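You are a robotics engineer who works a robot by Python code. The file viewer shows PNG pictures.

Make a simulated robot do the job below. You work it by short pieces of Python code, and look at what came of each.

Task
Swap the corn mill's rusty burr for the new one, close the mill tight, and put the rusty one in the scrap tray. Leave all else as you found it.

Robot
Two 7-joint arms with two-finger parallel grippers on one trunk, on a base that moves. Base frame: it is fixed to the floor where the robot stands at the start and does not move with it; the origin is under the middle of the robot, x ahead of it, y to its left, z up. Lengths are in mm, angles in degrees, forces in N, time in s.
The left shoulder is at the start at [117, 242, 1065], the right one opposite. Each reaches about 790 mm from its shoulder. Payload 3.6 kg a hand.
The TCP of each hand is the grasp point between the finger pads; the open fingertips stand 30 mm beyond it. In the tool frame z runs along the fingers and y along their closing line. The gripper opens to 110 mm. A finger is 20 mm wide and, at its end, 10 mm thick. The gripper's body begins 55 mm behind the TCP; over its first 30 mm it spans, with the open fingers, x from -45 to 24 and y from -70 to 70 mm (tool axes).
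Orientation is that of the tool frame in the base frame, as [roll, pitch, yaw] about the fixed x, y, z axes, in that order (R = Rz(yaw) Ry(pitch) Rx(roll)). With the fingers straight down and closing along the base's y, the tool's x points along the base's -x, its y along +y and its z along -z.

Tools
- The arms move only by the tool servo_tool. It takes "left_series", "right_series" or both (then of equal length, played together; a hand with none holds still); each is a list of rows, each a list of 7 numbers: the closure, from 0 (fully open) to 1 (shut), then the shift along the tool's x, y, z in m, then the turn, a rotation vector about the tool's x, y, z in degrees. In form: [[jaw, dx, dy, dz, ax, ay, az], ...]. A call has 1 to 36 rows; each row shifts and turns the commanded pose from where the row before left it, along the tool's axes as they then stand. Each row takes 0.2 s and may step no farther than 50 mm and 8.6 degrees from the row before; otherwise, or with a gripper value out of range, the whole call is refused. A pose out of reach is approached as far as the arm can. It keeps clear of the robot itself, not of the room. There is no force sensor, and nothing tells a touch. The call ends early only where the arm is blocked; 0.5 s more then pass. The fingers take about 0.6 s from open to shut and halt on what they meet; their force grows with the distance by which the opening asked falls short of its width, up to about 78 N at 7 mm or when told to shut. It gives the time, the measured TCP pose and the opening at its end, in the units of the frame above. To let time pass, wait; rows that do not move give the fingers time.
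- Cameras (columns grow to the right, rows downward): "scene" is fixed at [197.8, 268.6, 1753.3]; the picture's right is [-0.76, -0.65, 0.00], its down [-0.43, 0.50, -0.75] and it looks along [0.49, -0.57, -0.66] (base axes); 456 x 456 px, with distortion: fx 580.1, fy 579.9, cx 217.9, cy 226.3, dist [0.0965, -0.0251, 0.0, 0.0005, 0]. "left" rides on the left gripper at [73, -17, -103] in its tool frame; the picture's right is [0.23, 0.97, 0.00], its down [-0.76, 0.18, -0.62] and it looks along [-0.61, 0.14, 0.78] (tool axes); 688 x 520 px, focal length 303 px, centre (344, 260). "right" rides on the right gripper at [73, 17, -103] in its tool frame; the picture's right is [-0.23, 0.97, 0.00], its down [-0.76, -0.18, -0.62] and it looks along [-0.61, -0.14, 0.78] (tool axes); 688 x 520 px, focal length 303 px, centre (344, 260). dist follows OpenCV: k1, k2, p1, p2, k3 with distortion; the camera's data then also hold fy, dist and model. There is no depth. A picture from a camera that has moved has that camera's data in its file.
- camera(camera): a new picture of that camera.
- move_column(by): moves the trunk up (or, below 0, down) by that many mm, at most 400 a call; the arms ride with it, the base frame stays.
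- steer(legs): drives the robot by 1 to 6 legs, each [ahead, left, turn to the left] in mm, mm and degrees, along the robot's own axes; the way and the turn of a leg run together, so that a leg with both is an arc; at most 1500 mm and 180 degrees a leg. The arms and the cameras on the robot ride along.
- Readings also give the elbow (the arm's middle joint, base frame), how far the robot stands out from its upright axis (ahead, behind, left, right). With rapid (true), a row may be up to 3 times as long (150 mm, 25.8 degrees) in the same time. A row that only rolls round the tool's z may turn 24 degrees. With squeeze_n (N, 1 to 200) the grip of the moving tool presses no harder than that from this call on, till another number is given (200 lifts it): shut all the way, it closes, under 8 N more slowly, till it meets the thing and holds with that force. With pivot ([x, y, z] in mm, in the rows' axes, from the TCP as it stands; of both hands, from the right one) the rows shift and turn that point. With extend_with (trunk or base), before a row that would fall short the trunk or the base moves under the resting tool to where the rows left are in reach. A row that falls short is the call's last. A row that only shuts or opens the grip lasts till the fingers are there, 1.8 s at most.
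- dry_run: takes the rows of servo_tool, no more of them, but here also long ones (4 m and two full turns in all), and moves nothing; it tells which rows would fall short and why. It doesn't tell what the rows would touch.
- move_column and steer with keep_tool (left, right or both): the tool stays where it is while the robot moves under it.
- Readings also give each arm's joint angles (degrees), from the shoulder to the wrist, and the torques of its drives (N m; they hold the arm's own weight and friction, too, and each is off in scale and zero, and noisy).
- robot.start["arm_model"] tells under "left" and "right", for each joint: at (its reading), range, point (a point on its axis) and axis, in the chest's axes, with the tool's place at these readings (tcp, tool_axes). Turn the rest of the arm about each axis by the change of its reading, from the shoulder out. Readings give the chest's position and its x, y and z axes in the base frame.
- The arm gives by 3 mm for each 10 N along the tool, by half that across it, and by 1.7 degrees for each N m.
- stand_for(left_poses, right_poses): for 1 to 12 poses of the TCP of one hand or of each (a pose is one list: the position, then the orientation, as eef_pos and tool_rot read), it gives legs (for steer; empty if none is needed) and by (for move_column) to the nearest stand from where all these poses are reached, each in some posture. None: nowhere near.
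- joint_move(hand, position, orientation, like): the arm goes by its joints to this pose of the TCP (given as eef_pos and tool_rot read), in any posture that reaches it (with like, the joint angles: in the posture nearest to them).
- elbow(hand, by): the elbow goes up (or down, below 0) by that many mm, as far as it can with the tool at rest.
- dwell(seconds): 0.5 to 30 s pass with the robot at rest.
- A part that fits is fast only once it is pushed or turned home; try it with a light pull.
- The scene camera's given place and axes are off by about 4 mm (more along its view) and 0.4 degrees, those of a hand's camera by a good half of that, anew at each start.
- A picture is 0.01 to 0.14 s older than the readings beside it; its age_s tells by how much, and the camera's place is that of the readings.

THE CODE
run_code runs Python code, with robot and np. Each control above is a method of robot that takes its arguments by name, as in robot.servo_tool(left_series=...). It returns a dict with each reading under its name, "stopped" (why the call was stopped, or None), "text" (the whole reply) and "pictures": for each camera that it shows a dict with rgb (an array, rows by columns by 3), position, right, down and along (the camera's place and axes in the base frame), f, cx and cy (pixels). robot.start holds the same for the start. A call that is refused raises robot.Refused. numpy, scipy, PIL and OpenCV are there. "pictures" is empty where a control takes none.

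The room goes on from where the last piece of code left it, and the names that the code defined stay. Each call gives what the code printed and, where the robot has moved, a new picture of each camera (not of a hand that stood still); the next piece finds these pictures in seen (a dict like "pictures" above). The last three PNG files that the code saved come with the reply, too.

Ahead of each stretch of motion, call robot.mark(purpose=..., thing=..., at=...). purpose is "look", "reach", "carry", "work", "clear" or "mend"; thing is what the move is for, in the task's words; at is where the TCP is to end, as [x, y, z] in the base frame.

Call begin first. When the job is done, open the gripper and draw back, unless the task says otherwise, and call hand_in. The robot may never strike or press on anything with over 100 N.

Request:
begin()

```text
The code runs in /workdir/runs/start0.
t: 0.0
left_eef_pos: [395.1, 117.1, 1073.8]
left_tool_rot: [179.9, 0.0, -179.9]
left_gripper_width: 110.2
left_joint angles: [148.4, 35.0, -98.0, 117.1, 163.7, -109.3, 114.8]
left_joint torques: [10.57, -1.46, 5.13, -3.6, -0.05, 0.03, -0.02]
left_elbow: [321.8, 396.2, 1247.4]
right_eef_pos: [344.5, -226.9, 1088.1]
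right_tool_rot: [180.0, 0.1, 179.9]
right_gripper_width: 110.1
right_joint angles: [132.8, 56.4, -71.5, 129.2, -105.5, 141.7, -152.7]
right_joint torques: [9.22, -2.45, 4.64, -3.69, 0.07, -0.02, 0.01]
right_elbow: [285.4, -488.9, 1160.2]
trunk travel left (down, up): [-184.0, 579.0]
robot x, y, heading: [2.8, -0.9, -0.0]
stands out: [452.0, 270.0, 460.0, 555.0]
chest position: [98.8, -0.6, 1069.5]
chest axes: [[0.9625, 0.0, -0.2712], [0.0, 1.0, 0.0001], [0.2712, -0.0001, 0.9625]]
at 0 s; pictures: scene, right, left
```

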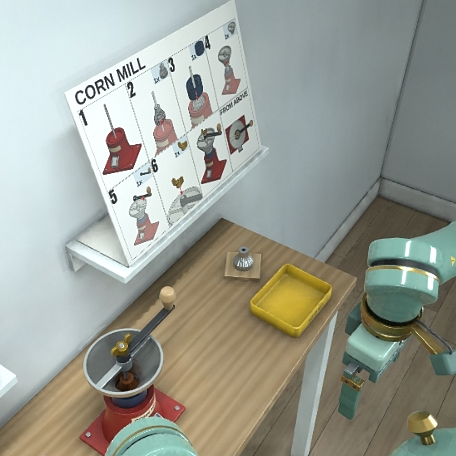

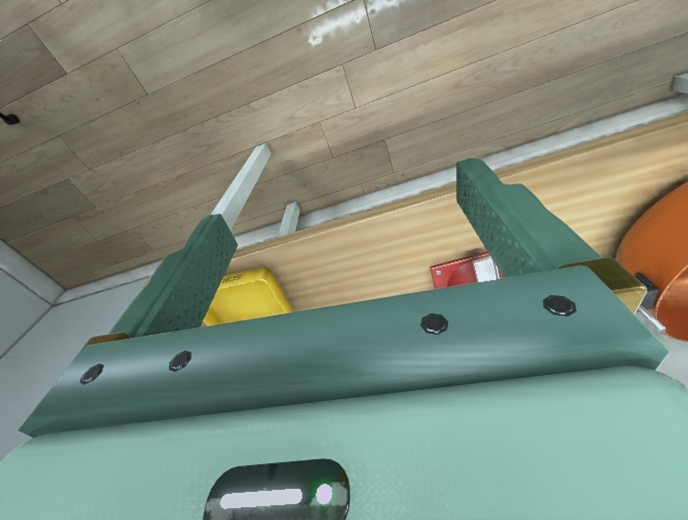

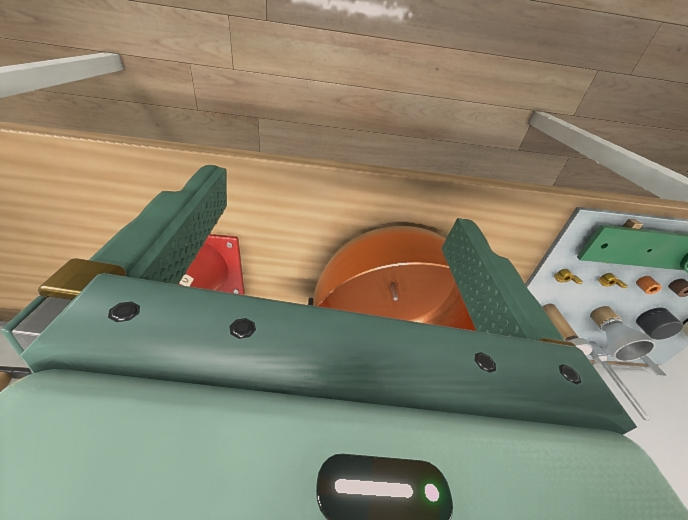

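```python
from PIL import Image
import cv2
print(robot.start.keys())
for k,v in robot.start['pictures'].items():
    print(k,{a:(b if a!='rgb' else b.shape) for a,b in v.items()})
print(robot.start['arm_model'])
def crop(img,box,s,name):
    im=Image.fromarray(img).crop(box)
    im=im.resize((int(im.width*s),int(im.height*s)),Image.LANCZOS); im.save(name)
sc=robot.start['pictures']['scene']['rgb']
crop(sc,(60,0,280,270),5,'a.png')
crop(sc,(60,270,220,456),6,'b.png')
crop(sc,(200,220,360,350),6,'c.png')
```

```text
dict_keys(['stopped', 'text', 't', 'left_eef_pos', 'left_tool_rot', 'left_gripper_width', 'left_joint angles', 'left_joint torques', 'left_elbow', 'right_eef_pos', 'right_tool_rot', 'right_gripper_width', 'right_joint angles', 'right_joint torques', 'right_elbow', 'trunk travel left (down, up)', 'robot x, y, heading', 'stands out', 'chest position', 'chest axes', 'pictures', 'arm_model'])
scene {'position': array([ 197.8,  268.6, 1753.3]), 'right': array([-0.7578, -0.6525,  0.    ]), 'down': array([-0.4314,  0.501 , -0.7503]), 'along': array([ 0.4895, -0.5686, -0.6611]), 'f': 580.1, 'cx': 217.9, 'cy': 226.3, 'fy': 579.9, 'dist': array([ 0.0965, -0.0251,  0.    ,  0.0005,  0.    ]), 'model': 'radial', 'age_s': 0.027, 'rgb': (456, 456, 3)}
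right {'position': array([ 270.2, -209.7, 1191.6]), 'right': array([0.2279, 0.9737, 0.001 ]), 'down': array([ 0.7608, -0.1786,  0.624 ]), 'along': array([ 0.6077, -0.1415, -0.7815]), 'f': 302.9, 'cx': 344.0, 'cy': 260.0, 'age_s': 0.04, 'rgb': (520, 688, 3)}
left {'position': array([ 321.7,  100.1, 1177.5]), 'right': array([-2.289e-01,  9.735e-01,  1.000e-04]), 'down': array([0.761 , 0.1788, 0.6237]), 'along': array([ 0.6071,  0.1428, -0.7817]), 'f': 302.9, 'cx': 344.0, 'cy': 260.0, 'age_s': 0.024, 'rgb': (520, 688, 3)}
{'left': {'at': [148.4, 34.96, -98.03, 117.07, 163.73, -109.34, 114.78], 'range': [[-66.0, 170.0], [-23.0, 147.0], [-147.0, 147.0], [2.0, 144.0], [-164.0, 164.0], [-164.0, 164.0], [-172.0, 172.0]], 'point': [[19.3, 173.7, 0.1], [19.3, 241.8, 0.1], [59.5, 295.4, 65.5], [165.3, 396.9, 229.9], [198.1, 310.4, 257.9], [232.5, 117.8, 267.2], [247.4, 117.8, 214.3]], 'axis': [[0.0, -1.0, 0.0001], [-0.852, 0.0, 0.5235], [-0.429, -0.5731, -0.6982], [0.8017, 0.1144, -0.5866], [-0.1753, 0.9834, -0.0477], [-0.8927, 0.3625, 0.2677], [-0.2716, 0.0001, 0.9624]], 'slides': [False, False, False, False, False, False, False], 'tcp': [284.1, 117.8, 84.4], 'tool_axes': [[-0.9624, -0.0007, -0.2716], [-0.0006, 1.0, -0.0003], [0.2716, -0.0001, -0.9624]]}, 'right': {'at': [132.78, 56.41, -71.49, 129.2, -105.55, 141.73, -152.68], 'range': [[-66.0, 170.0], [-23.0, 147.0], [-147.0, 147.0], [2.0, 144.0], [-164.0, 164.0], [-164.0, 164.0], [-172.0, 172.0]], 'point': [[19.3, -173.6, 0.1], [19.3, -241.6, 0.2], [57.3, -319.6, 35.4], [156.5, -486.2, 139.9], [174.7, -409.4, 195.7], [179.7, -226.7, 265.9], [194.6, -226.7, 213.0]], 'axis': [[0.0, -1.0, 0.0001], [0.6797, -0.0001, -0.7335], [0.4058, -0.833, 0.3761], [-0.8385, -0.1756, 0.5159], [0.0253, 0.9331, 0.3588], [-0.2469, 0.7693, -0.5893],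 [0.2712, -0.0001, -0.9625]], 'slides': [False, False, False, False, False, False, False], 'tcp': [231.2, -226.7, 83.1], 'tool_axes': [[-0.9625, 0.0, -0.2712], [0.0, 1.0, -0.0001], [0.2712, -0.0001, -0.9625]]}}
at 0 s; pictures: a.png, b.png, c.png
```

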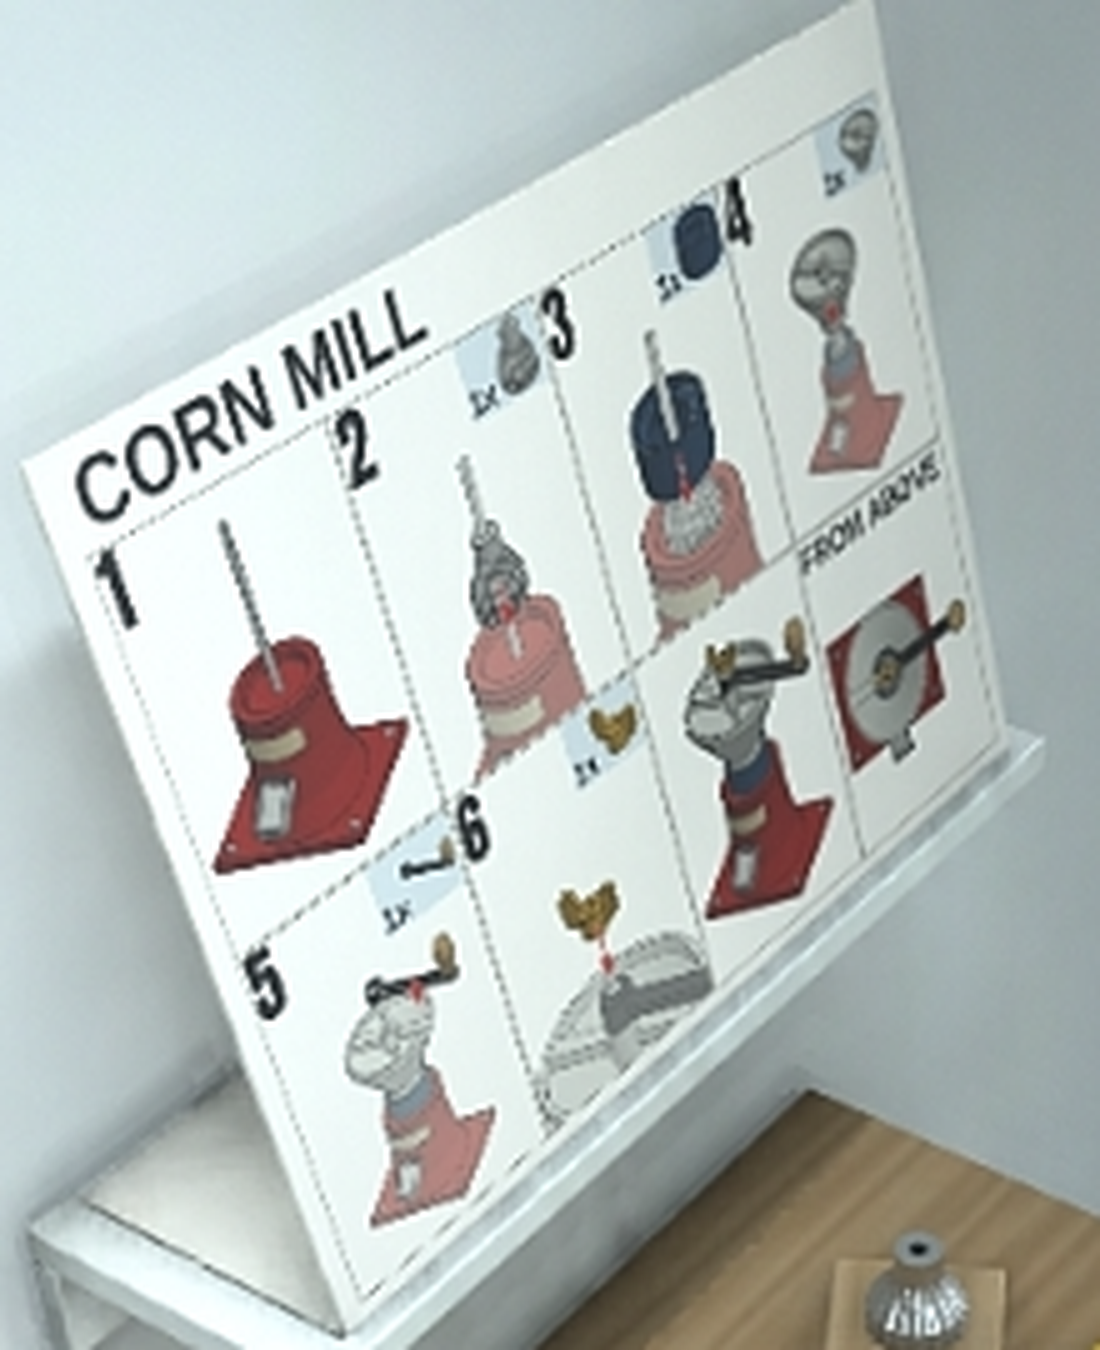

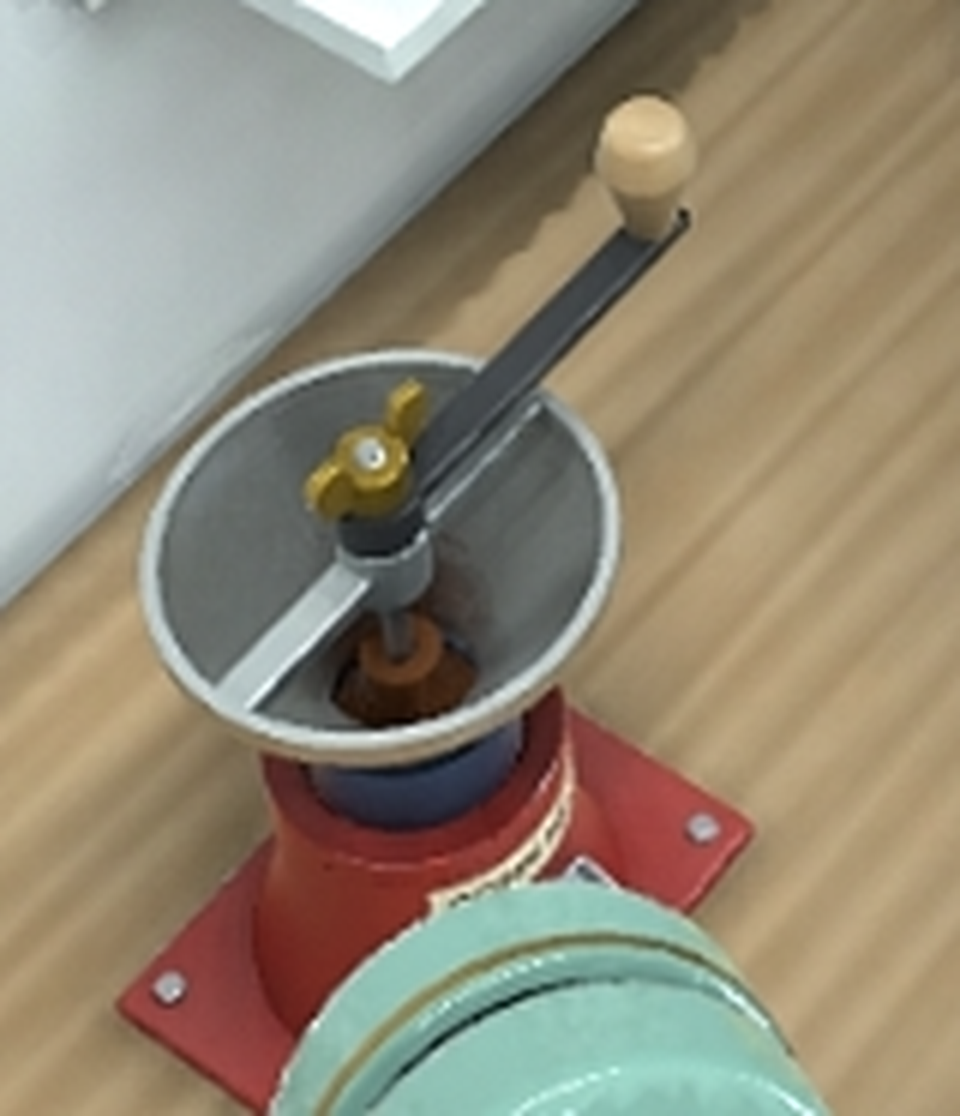

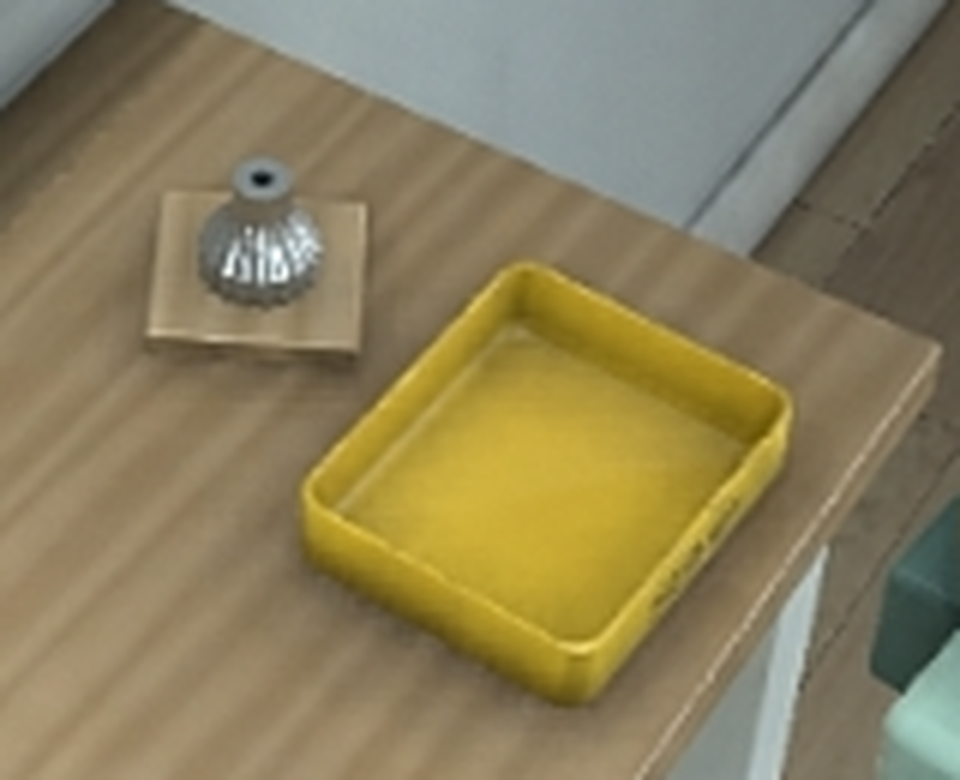

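```python
P0=robot.start['pictures']
crop(P0['right']['rgb'],(180,180,688,380),2.5,'a.png')
crop(P0['left']['rgb'],(140,180,500,350),3.5,'b.png')
crop(P0['left']['rgb'],(488,170,688,430),5,'c.png')
```

```text
at 0 s; pictures: a.png, b.png, c.png
```

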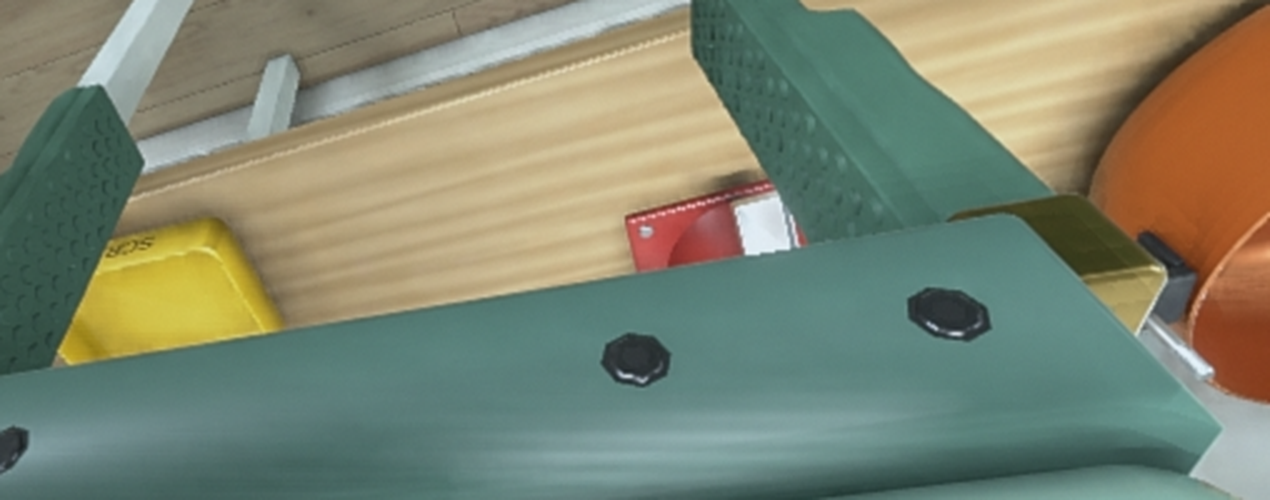

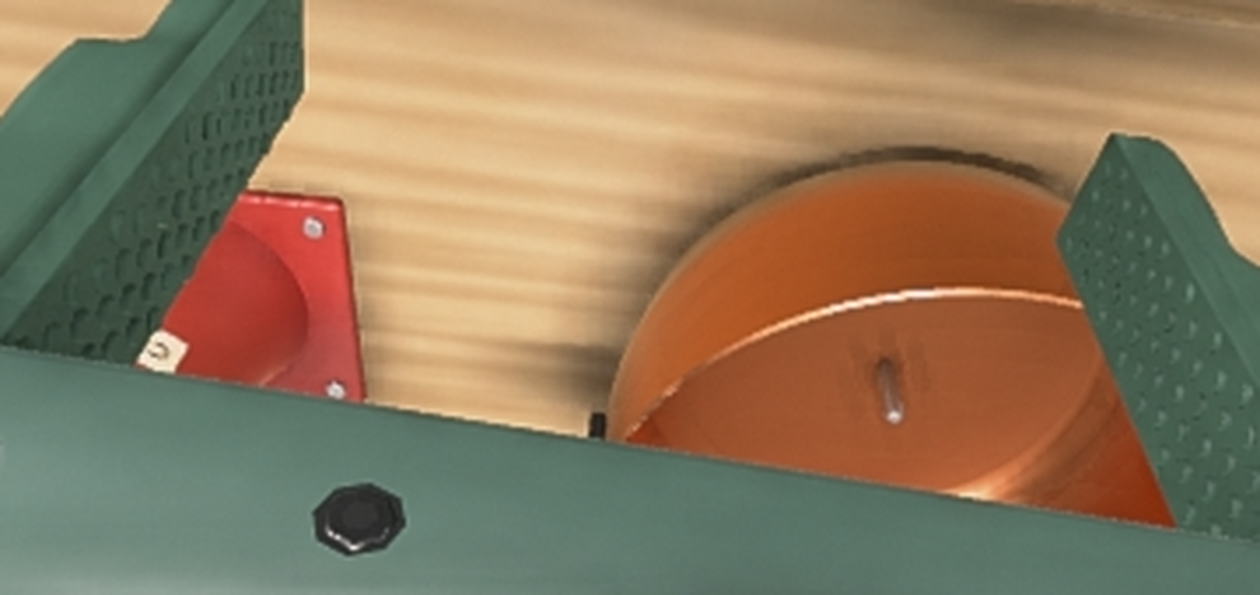

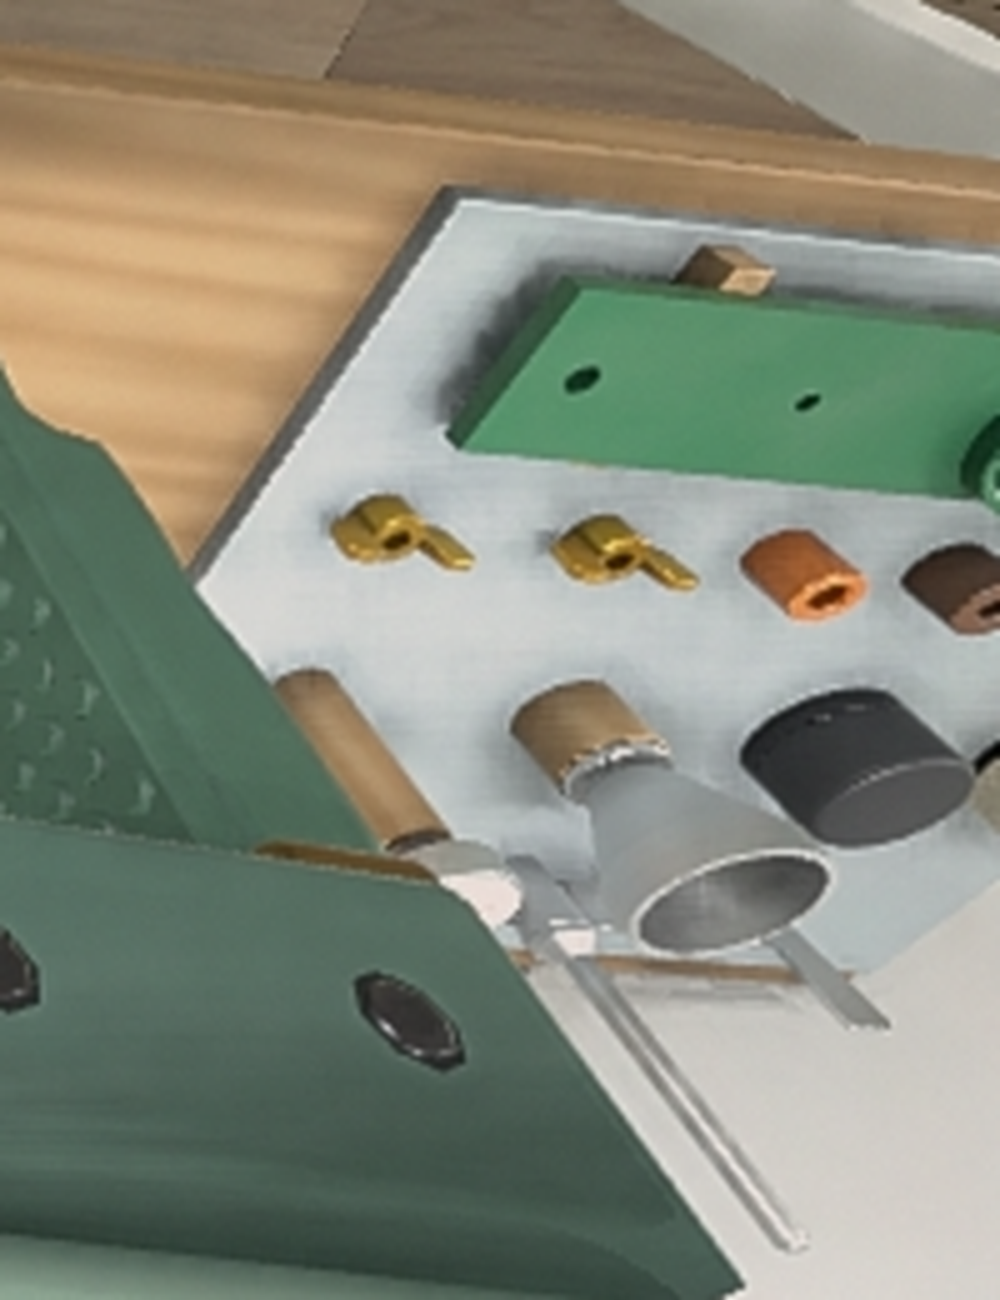

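```python
from scipy.spatial.transform import Rotation as Rot
np.set_printoptions(precision=2,suppress=True)
def ray(c,u,v):
    if 'dist' in c and c['dist'] is not None:
        K=np.array([[c['f'],0,c['cx']],[0,c.get('fy',c['f']),c['cy']],[0,0,1]])
        x,y=cv2.undistortPoints(np.array([[[u,v]]],float),K,np.array(c['dist'],float))[0,0]
    else:
        x,y=(u-c['cx'])/c['f'],(v-c['cy'])/c['f']
    d=x*np.array(c['right'])+y*np.array(c['down'])+np.array(c['along'])
    return np.array(c['position'],float),d/np.linalg.norm(d)
def proj(c,P):
    P=np.atleast_2d(P)-c['position']
    X=np.stack([P@c['right'],P@c['down'],P@c['along']],1)
    x,y=X[:,0]/X[:,2],X[:,1]/X[:,2]
    if 'dist' in c and c['dist'] is not None:
        k1,k2,p1,p2,k3=c['dist'];r2=x*x+y*y;g=1+k1*r2+k2*r2**2+k3*r2**3
        x,y=x*g+2*p1*x*y+p2*(r2+2*x*x),y*g+p1*(r2+2*y*y)+2*p2*x*y
    return np.stack([c['f']*x+c['cx'],c.get('fy',c['f'])*y+c['cy']],1).squeeze()
def onz(c,u,v,z):
    o,d=ray(c,u,v);return o+d*(z-o[2])/d[2]
def tri(*obs):
    A=np.zeros((3,3));b=np.zeros(3);rs=[ray(*o) for o in obs]
    for o,d in rs:
        M=np.eye(3)-np.outer(d,d);A+=M;b+=M@o
    p=np.linalg.solve(A,b)
    return p,np.array([np.linalg.norm(np.cross(p-o,d)) for o,d in rs])
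S=P0['scene']
s1=tri((S,177.0-.5,408-.5),(P0['right'],438.4-.5,272.8-.5));print(s1)
s2=tri((S,88.2-.5,434.7-.5),(P0['left'],236-.5,291.1-.5));print(s2)
z=(s1[0][2]+s2[0][2])/2
print(onz(P0['left'],140+313/3.5-.5,180+228/3.5-.5,z))
```

```text
(array([ 640.2 , -127.97,  793.85]), array([2.77, 2.77]))
(array([714.35,   9.55, 807.43]), array([5.97, 5.97]))
[625.41  -9.29 800.64]
at 0 s; pictures: none, as the robot has not moved
```

```python
zt=790
def sb(x,y): return (60+x/6-.5,270+y/6-.5)
def scc(x,y): return (200+x/6-.5,220+y/6-.5)
print('table corner',onz(S,*scc(940,345),zt),'back corner',onz(S,221,218,zt),'front',onz(S,*scc(640,778),zt), onz(S,238,455,zt))
print('front edge L cam',onz(P0['left'],5,129,zt),onz(P0['left'],680,209,zt),'R cam',onz(P0['right'],240,255,zt),onz(P0['right'],680,119,zt))
print('tray rim',[onz(S,*scc(*p),zt+35) for p in [(525,258),(797,400),(585,660),(298,492)]])
print('pad',[onz(S,*scc(*p),zt+8) for p in [(163,192),(366,204),(358,350),(148,336)]])
print('burr top',onz(S,*scc(262,178),zt+55))
c=(onz(S,177-.5,408-.5,800)+onz(S,88.2-.5,434.7-.5,800))/2;print('centre',c,onz(S,177-.5,408-.5,800),onz(S,88.2-.5,434.7-.5,800))
def onaxis(cam,u,v,c):
    o,d=ray(cam,u,v);t=((c[:2]-o[:2])@d[:2])/(d[:2]@d[:2]);return o+t*d
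for n,p in dict(top=(369,455),crankhub=(382,520),hopperc=(381,553),burrtop=(400,645),basetop=(415,745)).items(): print(n,onaxis(S,*sb(*p),c))
print('pot',onz(P0['left'],395,283,zt+3))
for p in [(315,300),(400,226),(340,247)]: print(onz(P0['left'],*p,zt+10))
print('shelf',[ (onz(S,*p,z)) for p in [(125,282),(268,150),(66,243)] for z in (1000,1050,1100)])
```

```text
table corner [ 559.29 -632.78  790.  ] back corner [ 925.98 -589.38  790.  ] front [ 532.  -392.1  790. ] [ 496.94 -131.75  790.  ]
front edge L cam [ 518.54 -277.27  790.  ] [420.06 621.33 790.  ] R cam [ 532.25 -449.43  790.  ] [460.09 173.48 790.  ]
tray rim [array([ 686.34, -537.88,  825.  ]), array([ 570.58, -542.78,  825.  ]), array([ 560.58, -395.96,  825.  ]), array([ 678.85, -391.13,  825.  ])]
pad [array([ 830.32, -498.03,  798.  ]), array([ 765.38, -545.01,  798.  ]), array([ 719.48, -480.33,  798.  ]), array([ 784.06, -434.21,  798.  ])]
burr top [ 775.79 -490.55  845.  ]
centre [676.16 -54.83 800.  ] [ 634.85 -123.39  800.  ] [717.48  13.74 800.  ]
top [ 675.5   -55.8  1015.76]
crankhub [675.24 -56.19 987.93]
hopperc [676.19 -54.78 974.1 ]
burrtop [675.73 -55.47 931.96]
basetop [676.03 -55.02 883.99]
pot [649.66 267.81 793.  ]
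[715.48 139.62 800.  ]
[534.17 234.27 800.  ]
[591.34 157.19 800.  ]
shelf [array([ 782.79, -159.42, 1000.  ]), array([ 743.97, -131.01, 1050.  ]), array([ 705.14, -102.6 , 1100.  ]), array([ 841.61, -656.01, 1000.  ]), array([ 798.88, -594.64, 1050.  ]), array([ 756.14, -533.26, 1100.  ]), array([ 942.06, -155.68, 1000.  ]), array([ 892.66, -127.51, 1050.  ]), array([ 843.26,  -99.35, 1100.  ])]
at 0 s; pictures: none, as the robot has not moved
```

```python
crop(sc,(50,190,170,300),9,'a.png')
crop(sc,(200,120,420,300),5,'b.png')
crop(sc,(0,330,120,456),8,'c.png')
print(onz(S,380,197,0),onz(S,332,262,0),onz(S,455,222,0))
print(onz(S,0,428,zt),onz(S,165,268,zt))
```

```text
[ 1044.35 -1909.7      0.  ] [  977.98 -1381.99     0.  ] [  699.68 -1964.03     0.  ]
[850.87 102.2  790.  ] [ 908.56 -368.92  790.  ]
at 0 s; pictures: a.png, b.png, c.png
```

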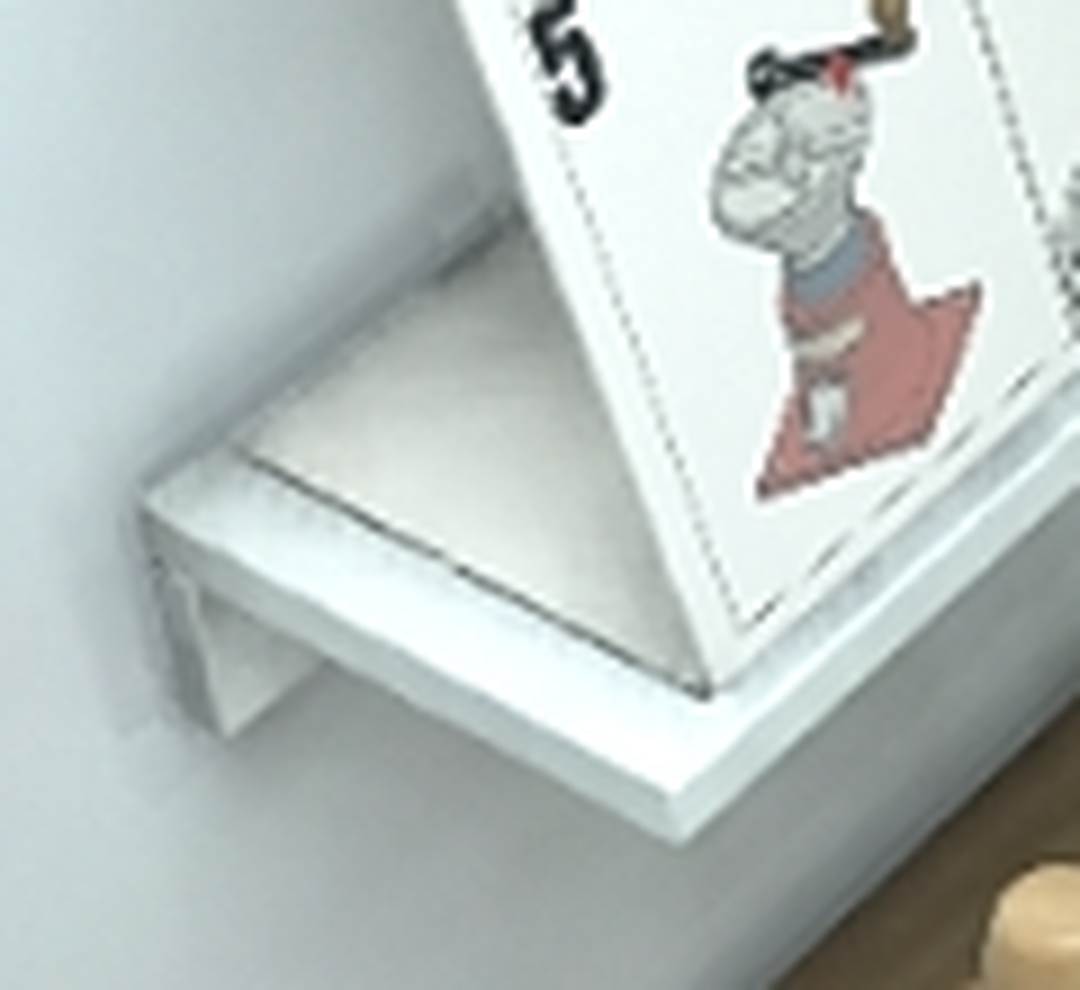

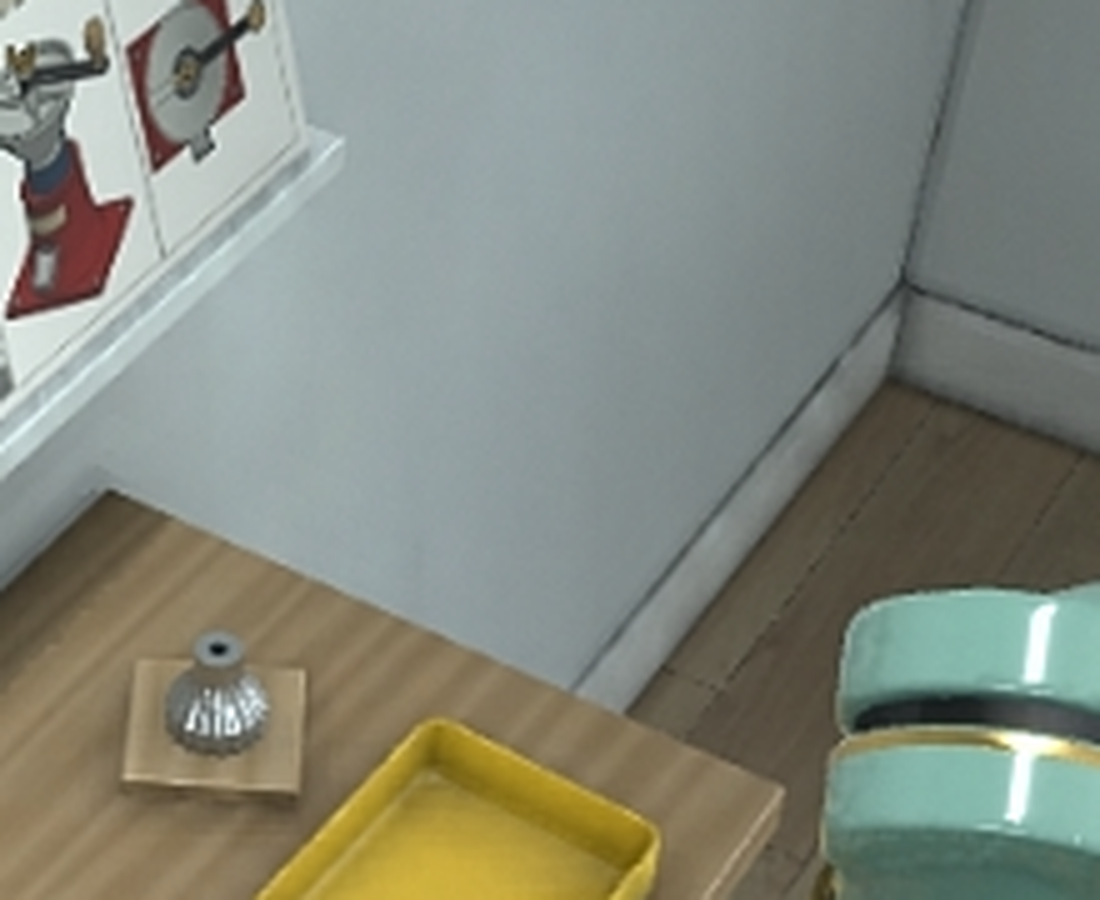

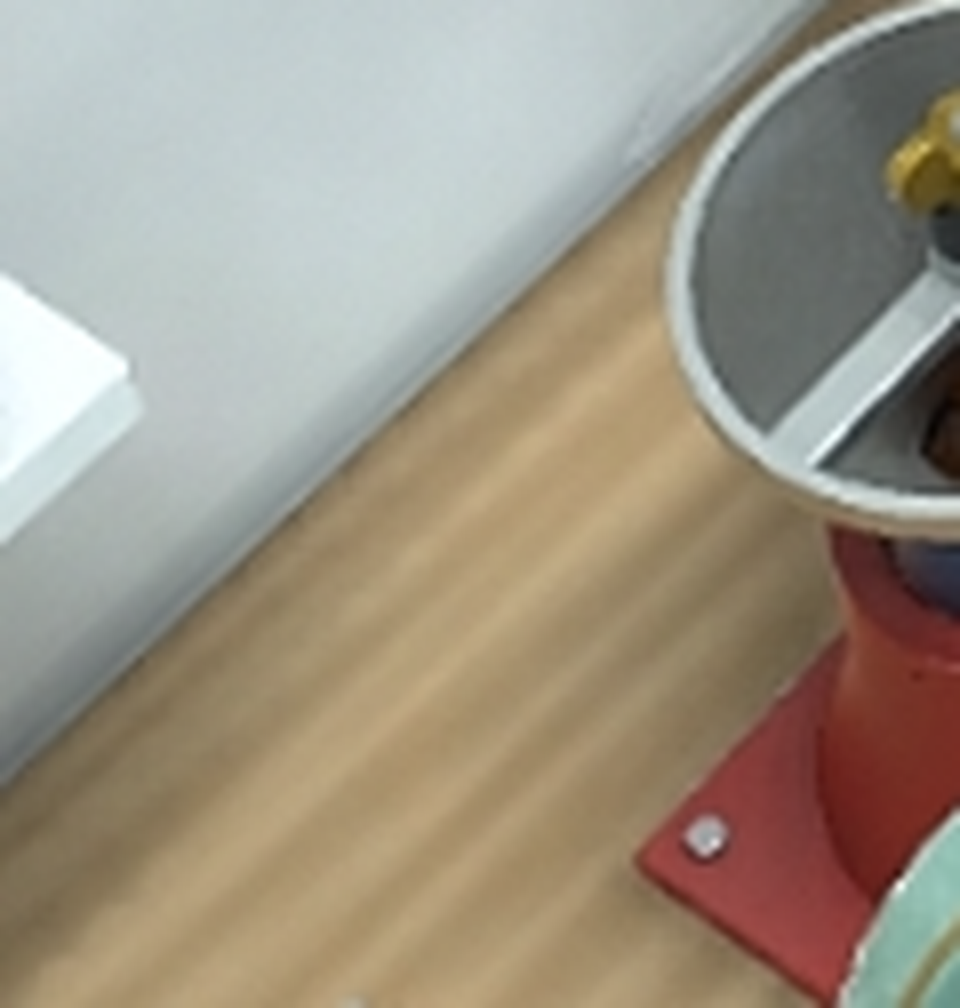

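```python
from scipy.optimize import least_squares
AM=robot.start['arm_model']
def fk(h,q,chest):
    m=AM[h];R=np.eye(3);t=np.zeros(3);pts=[]
    for i in range(7):
        a=np.array(m['axis'][i]);a=a/np.linalg.norm(a);p=np.array(m['point'][i])
        pts.append(R@p+t)
        Ri=Rot.from_rotvec(a*np.radians(q[i]-m['at'][i])).as_matrix()
        t=t+R@(p-Ri@p);R=R@Ri
    cp,cR=chest
    return cp+cR@(R@np.array(m['tcp'])+t), cR@R@np.array(m['tool_axes']).T,[cp+cR@p for p in pts]
def chest_of(r): return np.array(r['chest position']),np.array(r['chest axes']).T
st=robot.start
for h in('left','right'):
    p,R,_=fk(h,st[h+'_joint angles'],chest_of(st));print(p,Rot.from_matrix(R).as_euler('xyz',degrees=True))
def Rz(a): return Rot.from_euler('z',a,degrees=True).as_matrix()
def Ry(a): return Rot.from_euler('y',a,degrees=True).as_matrix()
RD=np.diag([-1.,1,-1])
def Rdown(yaw): return Rz(yaw)@RD      # yaw 0: camera toward robot
def Rtilt(yaw,tilt): return Rz(yaw)@Ry(-tilt)@np.diag([1.,-1,-1])  # camera on top, fingers toward yaw, tilt from vertical
def eul(R): return list(Rot.from_matrix(R).as_euler('xyz',degrees=True))
print(Rtilt(0,60))
def ik(h,p,R,chest,q0,w=0.02):
    lo,hi=np.array(AM[h]['range']).T
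    def f(q):
        a,B,_=fk(h,q,chest)
        return np.r_[a-p,200*Rot.from_matrix(B@R.T).as_rotvec(),w*(q-q0)]
    s=least_squares(f,np.clip(q0,lo+1,hi-1),bounds=(lo,hi))
    return s.x,np.linalg.norm(s.fun[:6])
LP=[[676,-55,1035]+eul(Rdown(0)),[676,-55,1120]+eul(Rdown(0)),[540,50,822]+eul(Rdown(0))]
RP=[[676,-55,915]+eul(Rtilt(25,60)),[676,-55,1070]+eul(Rtilt(25,60)),[776,-490,835]+eul(Rtilt(0,60)),[625,-467,835]+eul(Rtilt(0,60)),[620,-250,820]+eul(Rtilt(10,60))]
print(robot.stand_for(left_poses=LP,right_poses=RP)['text'])
print('wings',onz(S,*sb(322,487),1020),onz(S,*sb(410,398),1020),'knob',onz(S,*sb(648,232),992),onaxis(S,*sb(648,130),onz(S,*sb(648,232),992)))
print('bridge',onz(S,*sb(232,697),972),onz(S,*sb(530,395),972))
```

```text
[ 395.09  117.2  1073.79] [-179.95    0.05 -179.93]
[ 343.78 -227.22 1086.8 ] [ 179.99   -0.01 -179.94]
[[ 0.5   0.    0.87]
 [ 0.   -1.    0.  ]
 [ 0.87  0.   -0.5 ]]
legs: [[225.0, -75.0, 0.0]]
by: 100.0
wings [ 674.4   -39.53 1020.  ] [ 678.25  -73.07 1020.  ] knob [ 688.72 -169.75  992.  ] [ 687.13 -171.52 1034.47]
bridge [673.74  -1.49 972.  ] [ 685.07 -117.76  972.  ]
at 0 s; pictures: scene
```

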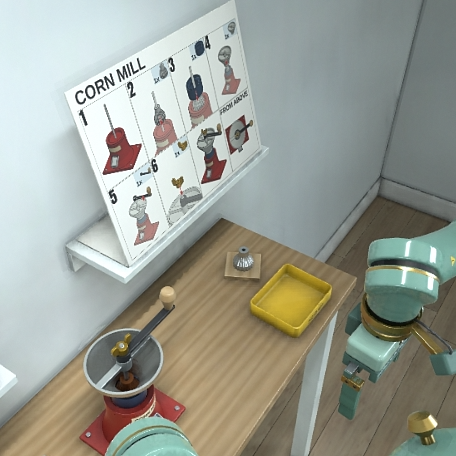

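```python
def chest_guess(dx,dy,dz,pitch=13):
    return np.array([98.8+dx,dy,1069.5+dz]),Ry(pitch)
qL=np.array(st['left_joint angles']);qR=np.array(st['right_joint angles'])
for stand in [(225,-75,100),(190,-90,100),(160,-90,60)]:
    ch=chest_guess(*stand);print(stand)
    for pz in LP:
        q,e=ik('left',np.array(pz[:3]),Rot.from_euler('xyz',pz[3:],degrees=True).as_matrix(),ch,qL);print(' L',pz[:3],q.round(),round(e,1),fk('left',q,ch)[2][3].round())
    q0=qR.copy();q0[6]+=180
    for pz in RP:
        q,e=ik('right',np.array(pz[:3]),Rot.from_euler('xyz',pz[3:],degrees=True).as_matrix(),ch,q0);print(' R',pz[:3],q.round(),round(e,1),fk('right',q,ch)[2][3].round())
```

```text
(225, -75, 100)
 L [676, -55, 1035] [ 125.   16. -103.  107.  137.  -94.  114.] 0.0 [ 630.  227. 1274.]
 L [676, -55, 1120] [ 135.   16. -100.  101.  152. -102.  113.] 0.0 [ 606.  226. 1324.]
 L [540, 50, 822] [  90.   34. -115.  137.   86.  -92.  136.] 0.0 [ 606.  320. 1092.]
 R [676, -55, 915] [ 139.  -23. -139.  126. -164.   74.  134.] 41.3 [ 581. -177. 1314.]
 R [676, -55, 1070] [ 150.    3. -124.  139. -164.   76.  114.] 0.3 [ 569. -311. 1382.]
 R [776, -490, 835] [   2.   39.    5.  109. -164.   43.    2.] 0.0 [ 323. -513.  922.]
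 R [625, -467, 835] [ 123.  122. -147.  132. -164.   23.   37.] 50.0 [ 207. -588. 1089.]
 R [620, -250, 820] [ -27.  -23.    5.  135. -164.   48.  -62.] 9.6 [ 178. -197.  927.]
(190, -90, 100)
 L [676, -55, 1035] [ 123.   18. -103.  101.  137.  -96.  109.] 0.0 [ 597.  220. 1265.]
 L [676, -55, 1120] [ 133.   17. -100.   96.  151. -105.  108.] 0.0 [ 576.  217. 1313.]
 L [540, 50, 822] [  93.   38. -115.  132.   88.  -88.  126.] 0.0 [ 563.  323. 1106.]
 R [676, -55, 915] [ 138.  -23. -142.  119. -164.   68.  134.] 36.0 [ 550. -193. 1307.]
 R [676, -55, 1070] [ 141.    7. -121.  131. -164.   76.  103.] 0.2 [ 562. -346. 1347.]
 R [776, -490, 835] [  11.   25.    9.  104. -164.   51.  -17.] 2.0 [ 326. -468.  884.]
 R [625, -467, 835] [ 124.  111. -147.  130. -164.   25.   46.] 63.4 [ 228. -629. 1108.]
 R [620, -250, 820] [ -21.  -23.    4.  130. -164.   47.  -62.] 20.2 [ 171. -212.  910.]
(160, -90, 60)
 L [676, -55, 1035] [ 126.   16. -102.   92.  144. -102.  104.] 0.0 [ 563.  211. 1241.]
 L [676, -55, 1120] [ 135.   14. -100.   84.  158. -112.  104.] 0.0 [ 543.  201. 1285.]
 L [540, 50, 822] [ 100.   39. -112.  131.   98.  -88.  121.] 0.0 [ 537.  325. 1101.]
 R [676, -55, 915] [ 146.  -23. -145.  119. -164.   60.  141.] 26.7 [ 500. -194. 1298.]
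 R [676, -55, 1070] [ 123.   19. -100.  126. -164.   88.   71.] 0.0 [ 566. -405. 1225.]
 R [776, -490, 835] [  18.   39.   -2.  103. -164.   51.   -0.] 4.6 [ 327. -528.  886.]
 R [625, -467, 835] [ 130.  107. -147.  130. -164.   31.   47.] 49.8 [ 223. -635. 1069.]
 R [620, -250, 820] [ -15.  -23.    6.  132. -164.   54.  -63.] 37.1 [ 168. -213.  857.]
at 0 s; pictures: none, as the robot has not moved
```

```python
import time
def _rod(a,th):
    K=np.array([[0,-a[2],a[1]],[a[2],0,-a[0]],[-a[1],a[0],0]]);return np.eye(3)+np.sin(th)*K+(1-np.cos(th))*K@K
AX={h:[np.array(a)/np.linalg.norm(a) for a in AM[h]['axis']] for h in AM}
PT={h:np.array(AM[h]['point']) for h in AM}
def fkj(h,q,chest):
    m=AM[h];R=np.eye(3);t=np.zeros(3);pts=[];axs=[]
    for i in range(7):
        a=AX[h][i];p=PT[h][i];pts.append(R@p+t);axs.append(R@a)
        Ri=_rod(a,np.radians(q[i]-m['at'][i]));t=t+R@(p-Ri@p);R=R@Ri
    cp,cR=chest
    P=cp+cR@(R@np.array(m['tcp'])+t);pts=np.array(pts)@cR.T+cp;axs=np.array(axs)@cR.T
    J=np.r_[np.cross(axs,P-pts).T,200*axs.T]*np.pi/180
    return P,cR@R@np.array(m['tool_axes']).T,pts,J
def ik2(h,p,R,chest,q0,it=60,cen=0.15):
    lo,hi=np.array(AM[h]['range']).T;q=np.array(q0,float)
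    for k in range(it):
        P,B,pts,J=fkj(h,q,chest)
        e=np.r_[p-P,200*Rot.from_matrix(R@B.T).as_rotvec()]
        Jp=J.T@np.linalg.inv(J@J.T+0.01*np.eye(6))
        g=cen*(np.maximum(0,lo+35-q)-np.maximum(0,q-hi+35)) if k<it-8 else np.zeros(7)
        dq=Jp@e+(np.eye(7)-Jp@J)@g
        dq*=min(1,15/max(1e-9,abs(dq).max()));q=np.clip(q+dq,lo,hi)
    return q,np.linalg.norm(e),min((q-lo).min(),(hi-q).min()),pts[3]
rng=np.random.default_rng(0)
def ikall(h,p,R,chest,n=8):
    lo,hi=np.array(AM[h]['range']).T;out=[]
    for i in range(n):
        s=ik2(h,np.array(p,float),R,chest,lo+(hi-lo)*rng.uniform(.15,.85,7),it=45)
        if s[1]<1 and not any(abs(s[0]-o[0]).max()<40 for o in out): out.append(s)
    return sorted(out,key=lambda s:-s[2])
t0=time.time()
ch=chest_guess(190,-80,100)
for nm,p,R in [('mill',[676,-55,915],Rtilt(40,55)),('millup',[676,-55,1070],Rtilt(40,55)),('new',[776,-490,835],Rtilt(0,55)),('tray',[625,-467,835],Rtilt(10,55)),('ring',[620,-250,820],Rtilt(40,55))]:
    for s in ikall('right',p,R,ch,12): print(nm,s[0].round(),round(s[2]),s[3].round())
print(time.time()-t0)
```

```text
mill [  88.   27. -105.  125.   31.  -72.  -78.] 19 [ 588. -436. 1085.]
mill [  30.   11.  -46.  125.   34.  -87. -139.] 19 [ 416. -359.  874.]
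millup [  59.    9.  -46.  132.   68. -121. -106.] 12 [ 547. -349.  965.]
millup [ 122.   26. -105.  132. -158.   68.   69.] 6 [ 586. -433. 1255.]
new [ 75.  73. -99. 103.   6. -35. -76.] 41 [ 412. -611. 1104.]
new [ 32. -11.  45. 103.  43. -84. 155.] 12 [ 429. -283.  879.]
new [100. -14. 131. 103.   8. -86.  79.] 9 [ 615. -269. 1131.]
new [-60. 127.  15. 103. -13. -44. -22.] 6 [ 501. -566. 1196.]
new [  96.  -17.  125.  103.  140.   88. -146.] 6 [ 609. -254. 1111.]
tray [  72.   91. -113.  126.  -26.  -36.  -58.] 18 [ 319. -634. 1146.]
tray [ 18.  91. -59. 126. -27. -37. -56.] 18 [ 324. -634. 1150.]
tray [ -32.   56.   13.  126.   30.  -30. -141.] 18 [ 209. -584. 1025.]
tray [ 38.  91. -79. 126. 134.  37. 105.] 18 [ 322. -634. 1148.]
tray [ -16.   21.   26.  126. -148.   60.  -37.] 16 [ 190. -444.  902.]
tray [101.  -1. 141. 126. 108. 127. 160.] 6 [ 619. -333. 1134.]
ring [  73.   64. -114.  130.  -12.  -41.  -82.] 14 [ 439. -592. 1076.]
ring [ -9.  11.   0. 130.  61. -72. 164.] 8 [ 219. -380.  870.]
ring [ 54.  66. -92. 130. 156.  38.  63.] 8 [ 407. -596. 1050.]
ring [  -9.   14.   -2.  130. -158.   69.  -52.] 6 [ 221. -399.  874.]
3.7330868244171143
at 0 s; pictures: none, as the robot has not moved
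```

```python
for stand in [(150,-70,170,8),(180,-60,170,8),(170,-70,230,5)]:
    ch=chest_guess(*stand);print(stand)
    for nm,p,R in [('ready',[575,-175,1010],Rtilt(45,65)),('mill',[665,-65,920],Rtilt(35,60)),('millup',[665,-65,1070],Rtilt(35,60)),('new',[762,-490,845],Rtilt(0,60)),('tray',[615,-467,845],Rtilt(0,60)),('ring',[640,-260,825],Rtilt(35,60))]:
        s=ik2('right',np.array(p,float),R,ch,[70,40,-90,115,15,-55,-75]);print('  R',nm,s[0].round(),round(s[1],1),round(s[2]),s[3].round())
    for pz in LP:
        s=ik2('left',np.array(pz[:3],float),Rdown(0),ch,qL);print('  L',pz[:3],s[0].round(),round(s[1],1),round(s[2]),s[3].round())
```

```text
(150, -70, 170, 8)
  R ready [  70.   63. -101.  144.    3.  -50.  -91.] 9.2 0 [ 413. -576. 1153.]
  R mill [ 66.  30. -99. 114.  11. -64. -82.] 0.0 30 [ 507. -440. 1080.]
  R millup [ 84.  31. -92. 129.  41. -79. -82.] 0.0 15 [ 542. -448. 1170.]
  R new [ 53.  63. -86.  86. -20. -29. -59.] 0.0 58 [ 388. -576. 1120.]
  R tray [ 42.  77. -93. 113. -30. -52. -42.] 0.0 31 [ 321. -610. 1156.]
  R ring [ 47.  58. -93. 109. -33. -30. -72.] 0.0 35 [ 388. -559. 1087.]
  L [676, -55, 1035] [ 108.   12. -105.   90.  128.  -92.  102.] 0.0 35 [ 575.  210. 1284.]
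  L [676, -55, 1120] [ 113.   13.  -96.   88.  138. -107.  108.] 0.0 26 [ 569.  214. 1312.]
  L [540, 50, 822] [  78.   32. -113.  115.   82.  -82.  116.] 0.0 29 [ 525.  314. 1129.]
(180, -60, 170, 8)
  R ready [  66.   68. -102.  144.   -2.  -51.  -91.] 52.8 0 [ 418. -579. 1155.]
  R mill [ 63.  32. -99. 120.   9. -69. -81.] 0.0 24 [ 524. -443. 1072.]
  R millup [ 82.  33. -91. 136.  41. -85. -79.] 0.0 8 [ 565. -447. 1160.]
  R new [ 50.  67. -86.  91. -25. -31. -54.] 0.0 53 [ 398. -579. 1130.]
  R tray [ 39.  81. -95. 115. -35. -54. -36.] 0.0 29 [ 337. -605. 1168.]
  R ring [ 44.  61. -94. 112. -38. -32. -68.] 0.0 32 [ 401. -561. 1094.]
  L [676, -55, 1035] [ 110.   12. -106.   96.  127.  -90.  108.] 0.0 35 [ 604.  217. 1292.]
  L [676, -55, 1120] [ 115.   13.  -97.   94.  139. -104.  112.] 0.0 25 [ 596.  223. 1323.]
  L [540, 50, 822] [  75.   31. -113.  119.   79.  -85.  123.] 0.0 25 [ 554.  319. 1118.]
(170, -70, 230, 5)
  R ready [  56.   61. -104.  139.  -15.  -48.  -85.] 0.0 5 [ 422. -570. 1181.]
  R mill [  55.   28. -101.  107.   -1.  -61.  -78.] 0.0 37 [ 506. -432. 1108.]
  R millup [ 72.  31. -96. 128.  28. -79. -80.] 0.0 16 [ 547. -447. 1186.]
  R new [ 42.  57. -83.  77. -38. -29. -44.] 0.0 64 [ 406. -559. 1145.]
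  R tray [ 32.  70. -94. 102. -39. -55. -32.] 0.0 42 [ 348. -595. 1178.]
  R ring [ 35.  52. -90.  98. -52. -29. -58.] 0.0 46 [ 396. -540. 1113.]
  L [676, -55, 1035] [ 100.   12. -109.   93.  118.  -85.  104.] 0.0 35 [ 599.  209. 1314.]
  L [676, -55, 1120] [ 109.   13. -105.   95.  130.  -93.  106.] 0.0 34 [ 591.  216. 1365.]
  L [540, 50, 822] [  65.   30. -113.  108.   72.  -78.  114.] 0.0 34 [ 527.  306. 1146.]
at 0 s; pictures: none, as the robot has not moved
```

```python
robot.mark(purpose="reach",thing="corn mill",at=[395,117,1274])
r=robot.move_column(by=200);print(r['text'])
```

```text
t: 3.0
left_eef_pos: [394.8, 117.6, 1273.6]
left_tool_rot: [-179.7, -0.1, -180.0]
left_gripper_width: 110.2
left_joint angles: [139.5, 30.1, -109.0, 104.2, 161.3, -105.1, 99.8]
left_joint torques: [11.86, -0.47, 5.63, -3.9, 0.02, -0.08, -0.1]
left_elbow: [258.1, 372.9, 1461.8]
right_eef_pos: [344.2, -227.1, 1286.3]
right_tool_rot: [-179.9, 0.2, -180.0]
right_gripper_width: 110.1
right_joint angles: [128.8, 53.2, -88.1, 118.0, -106.8, 133.1, -159.5]
right_joint torques: [11.0, -2.5, 6.0, -2.89, 0.1, 0.08, -0.05]
right_elbow: [223.9, -473.1, 1385.6]
trunk travel left (down, up): [-384.0, 379.0]
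robot x, y, heading: [2.8, -0.9, -0.0]
stands out: [450.0, 270.0, 443.0, 537.0]
chest position: [31.0, -1.7, 1269.2]
chest axes: [[0.9964, 0.0, -0.0844], [0.0, 1.0, 0.0], [0.0844, 0.0, 0.9964]]
at 3 s; pictures: scene, right, left
```

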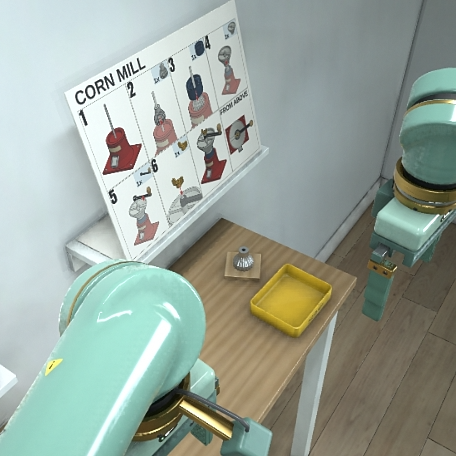

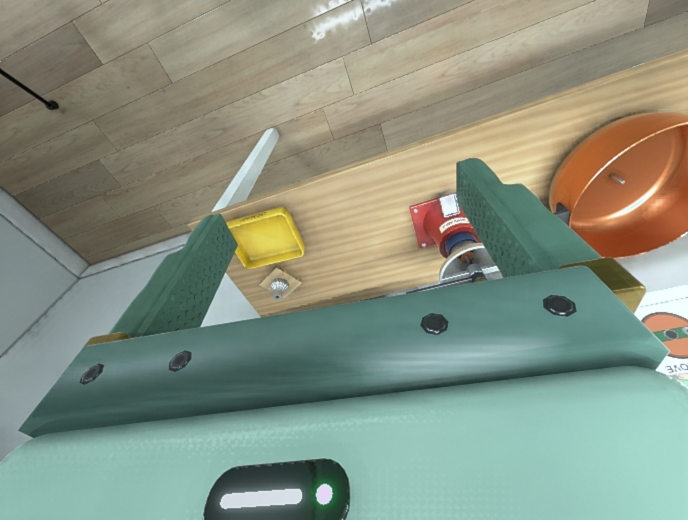

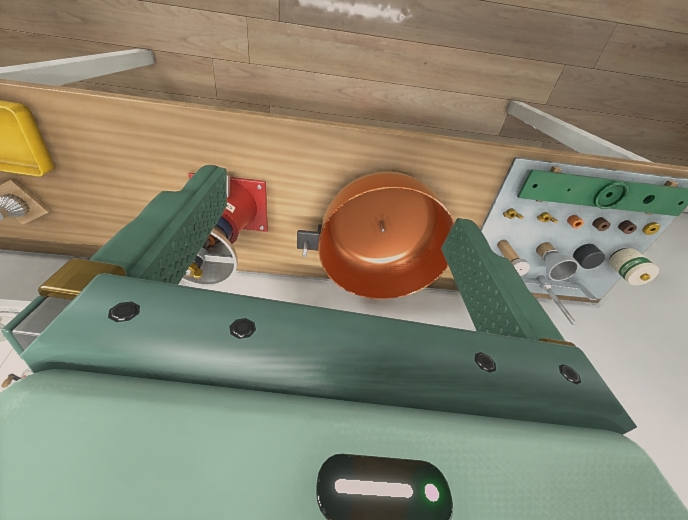

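```python
P1=dict(seen)
ch=chest_of(r)
pr=np.array([590-200,-250+70,1090.]);Rr=Rtilt(42,65)
s=ik2('right',pr,Rr,ch,[60,50,-100,130,0,-55,-80]);print(s)
print(tri((P1['right'],277,295),(S,243.2,249.2)))
if s[1]<1:
    robot.mark(purpose="reach",thing="corn mill",at=[590,-250,1090])
    r=robot.joint_move(hand='right',position=list(pr),orientation=eul(Rr),like=list(s[0]));print(r['text'])
```

```text
(array([  83.29,   79.05, -104.05,  144.  ,   16.34,  -32.22, -103.58]), np.float64(5.654448175909572), np.float64(0.0), array([ 134.1 , -544.23, 1243.44]))
(array([ 794.68, -515.33,  816.47]), array([0.91, 0.91]))
at 3 s; pictures: none, as the robot has not moved
```

```python
def zoom(c,box,s,name,marks=None,grid=10):
    from PIL import ImageDraw
    img=c['rgb'] if isinstance(c,dict) else c
    im=Image.fromarray(img).crop(box);im=im.resize((int(im.width*s),int(im.height*s)),Image.BICUBIC)
    d=ImageDraw.Draw(im)
    if grid:
        for u in range((box[0]//grid+1)*grid,box[2],grid):
            x=(u+.5-box[0])*s;d.line([(x,0),(x,8)],fill=(255,255,0));d.text((x+2,8),str(u),fill=(255,0,255))
        for v in range((box[1]//grid+1)*grid,box[3],grid):
            y=(v+.5-box[1])*s;d.line([(0,y),(8,y)],fill=(255,255,0));d.text((10,y-5),str(v),fill=(255,0,255))
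    if marks is not None:
        for u,v in np.atleast_2d(marks):
            x,y=(u+.5-box[0])*s,(v+.5-box[1])*s;d.ellipse([x-1.5,y-1.5,x+1.5,y+1.5],fill=(0,255,0))
    im.save(name)
zoom(P1['right'],(210,190,330,310),8,'a.png')
zoom(P1['right'],(395,180,515,300),8,'b.png')
zoom(P1['left'],(170,160,330,290),7,'c.png')
```

```text
at 3 s; pictures: a.png, b.png, c.png
```

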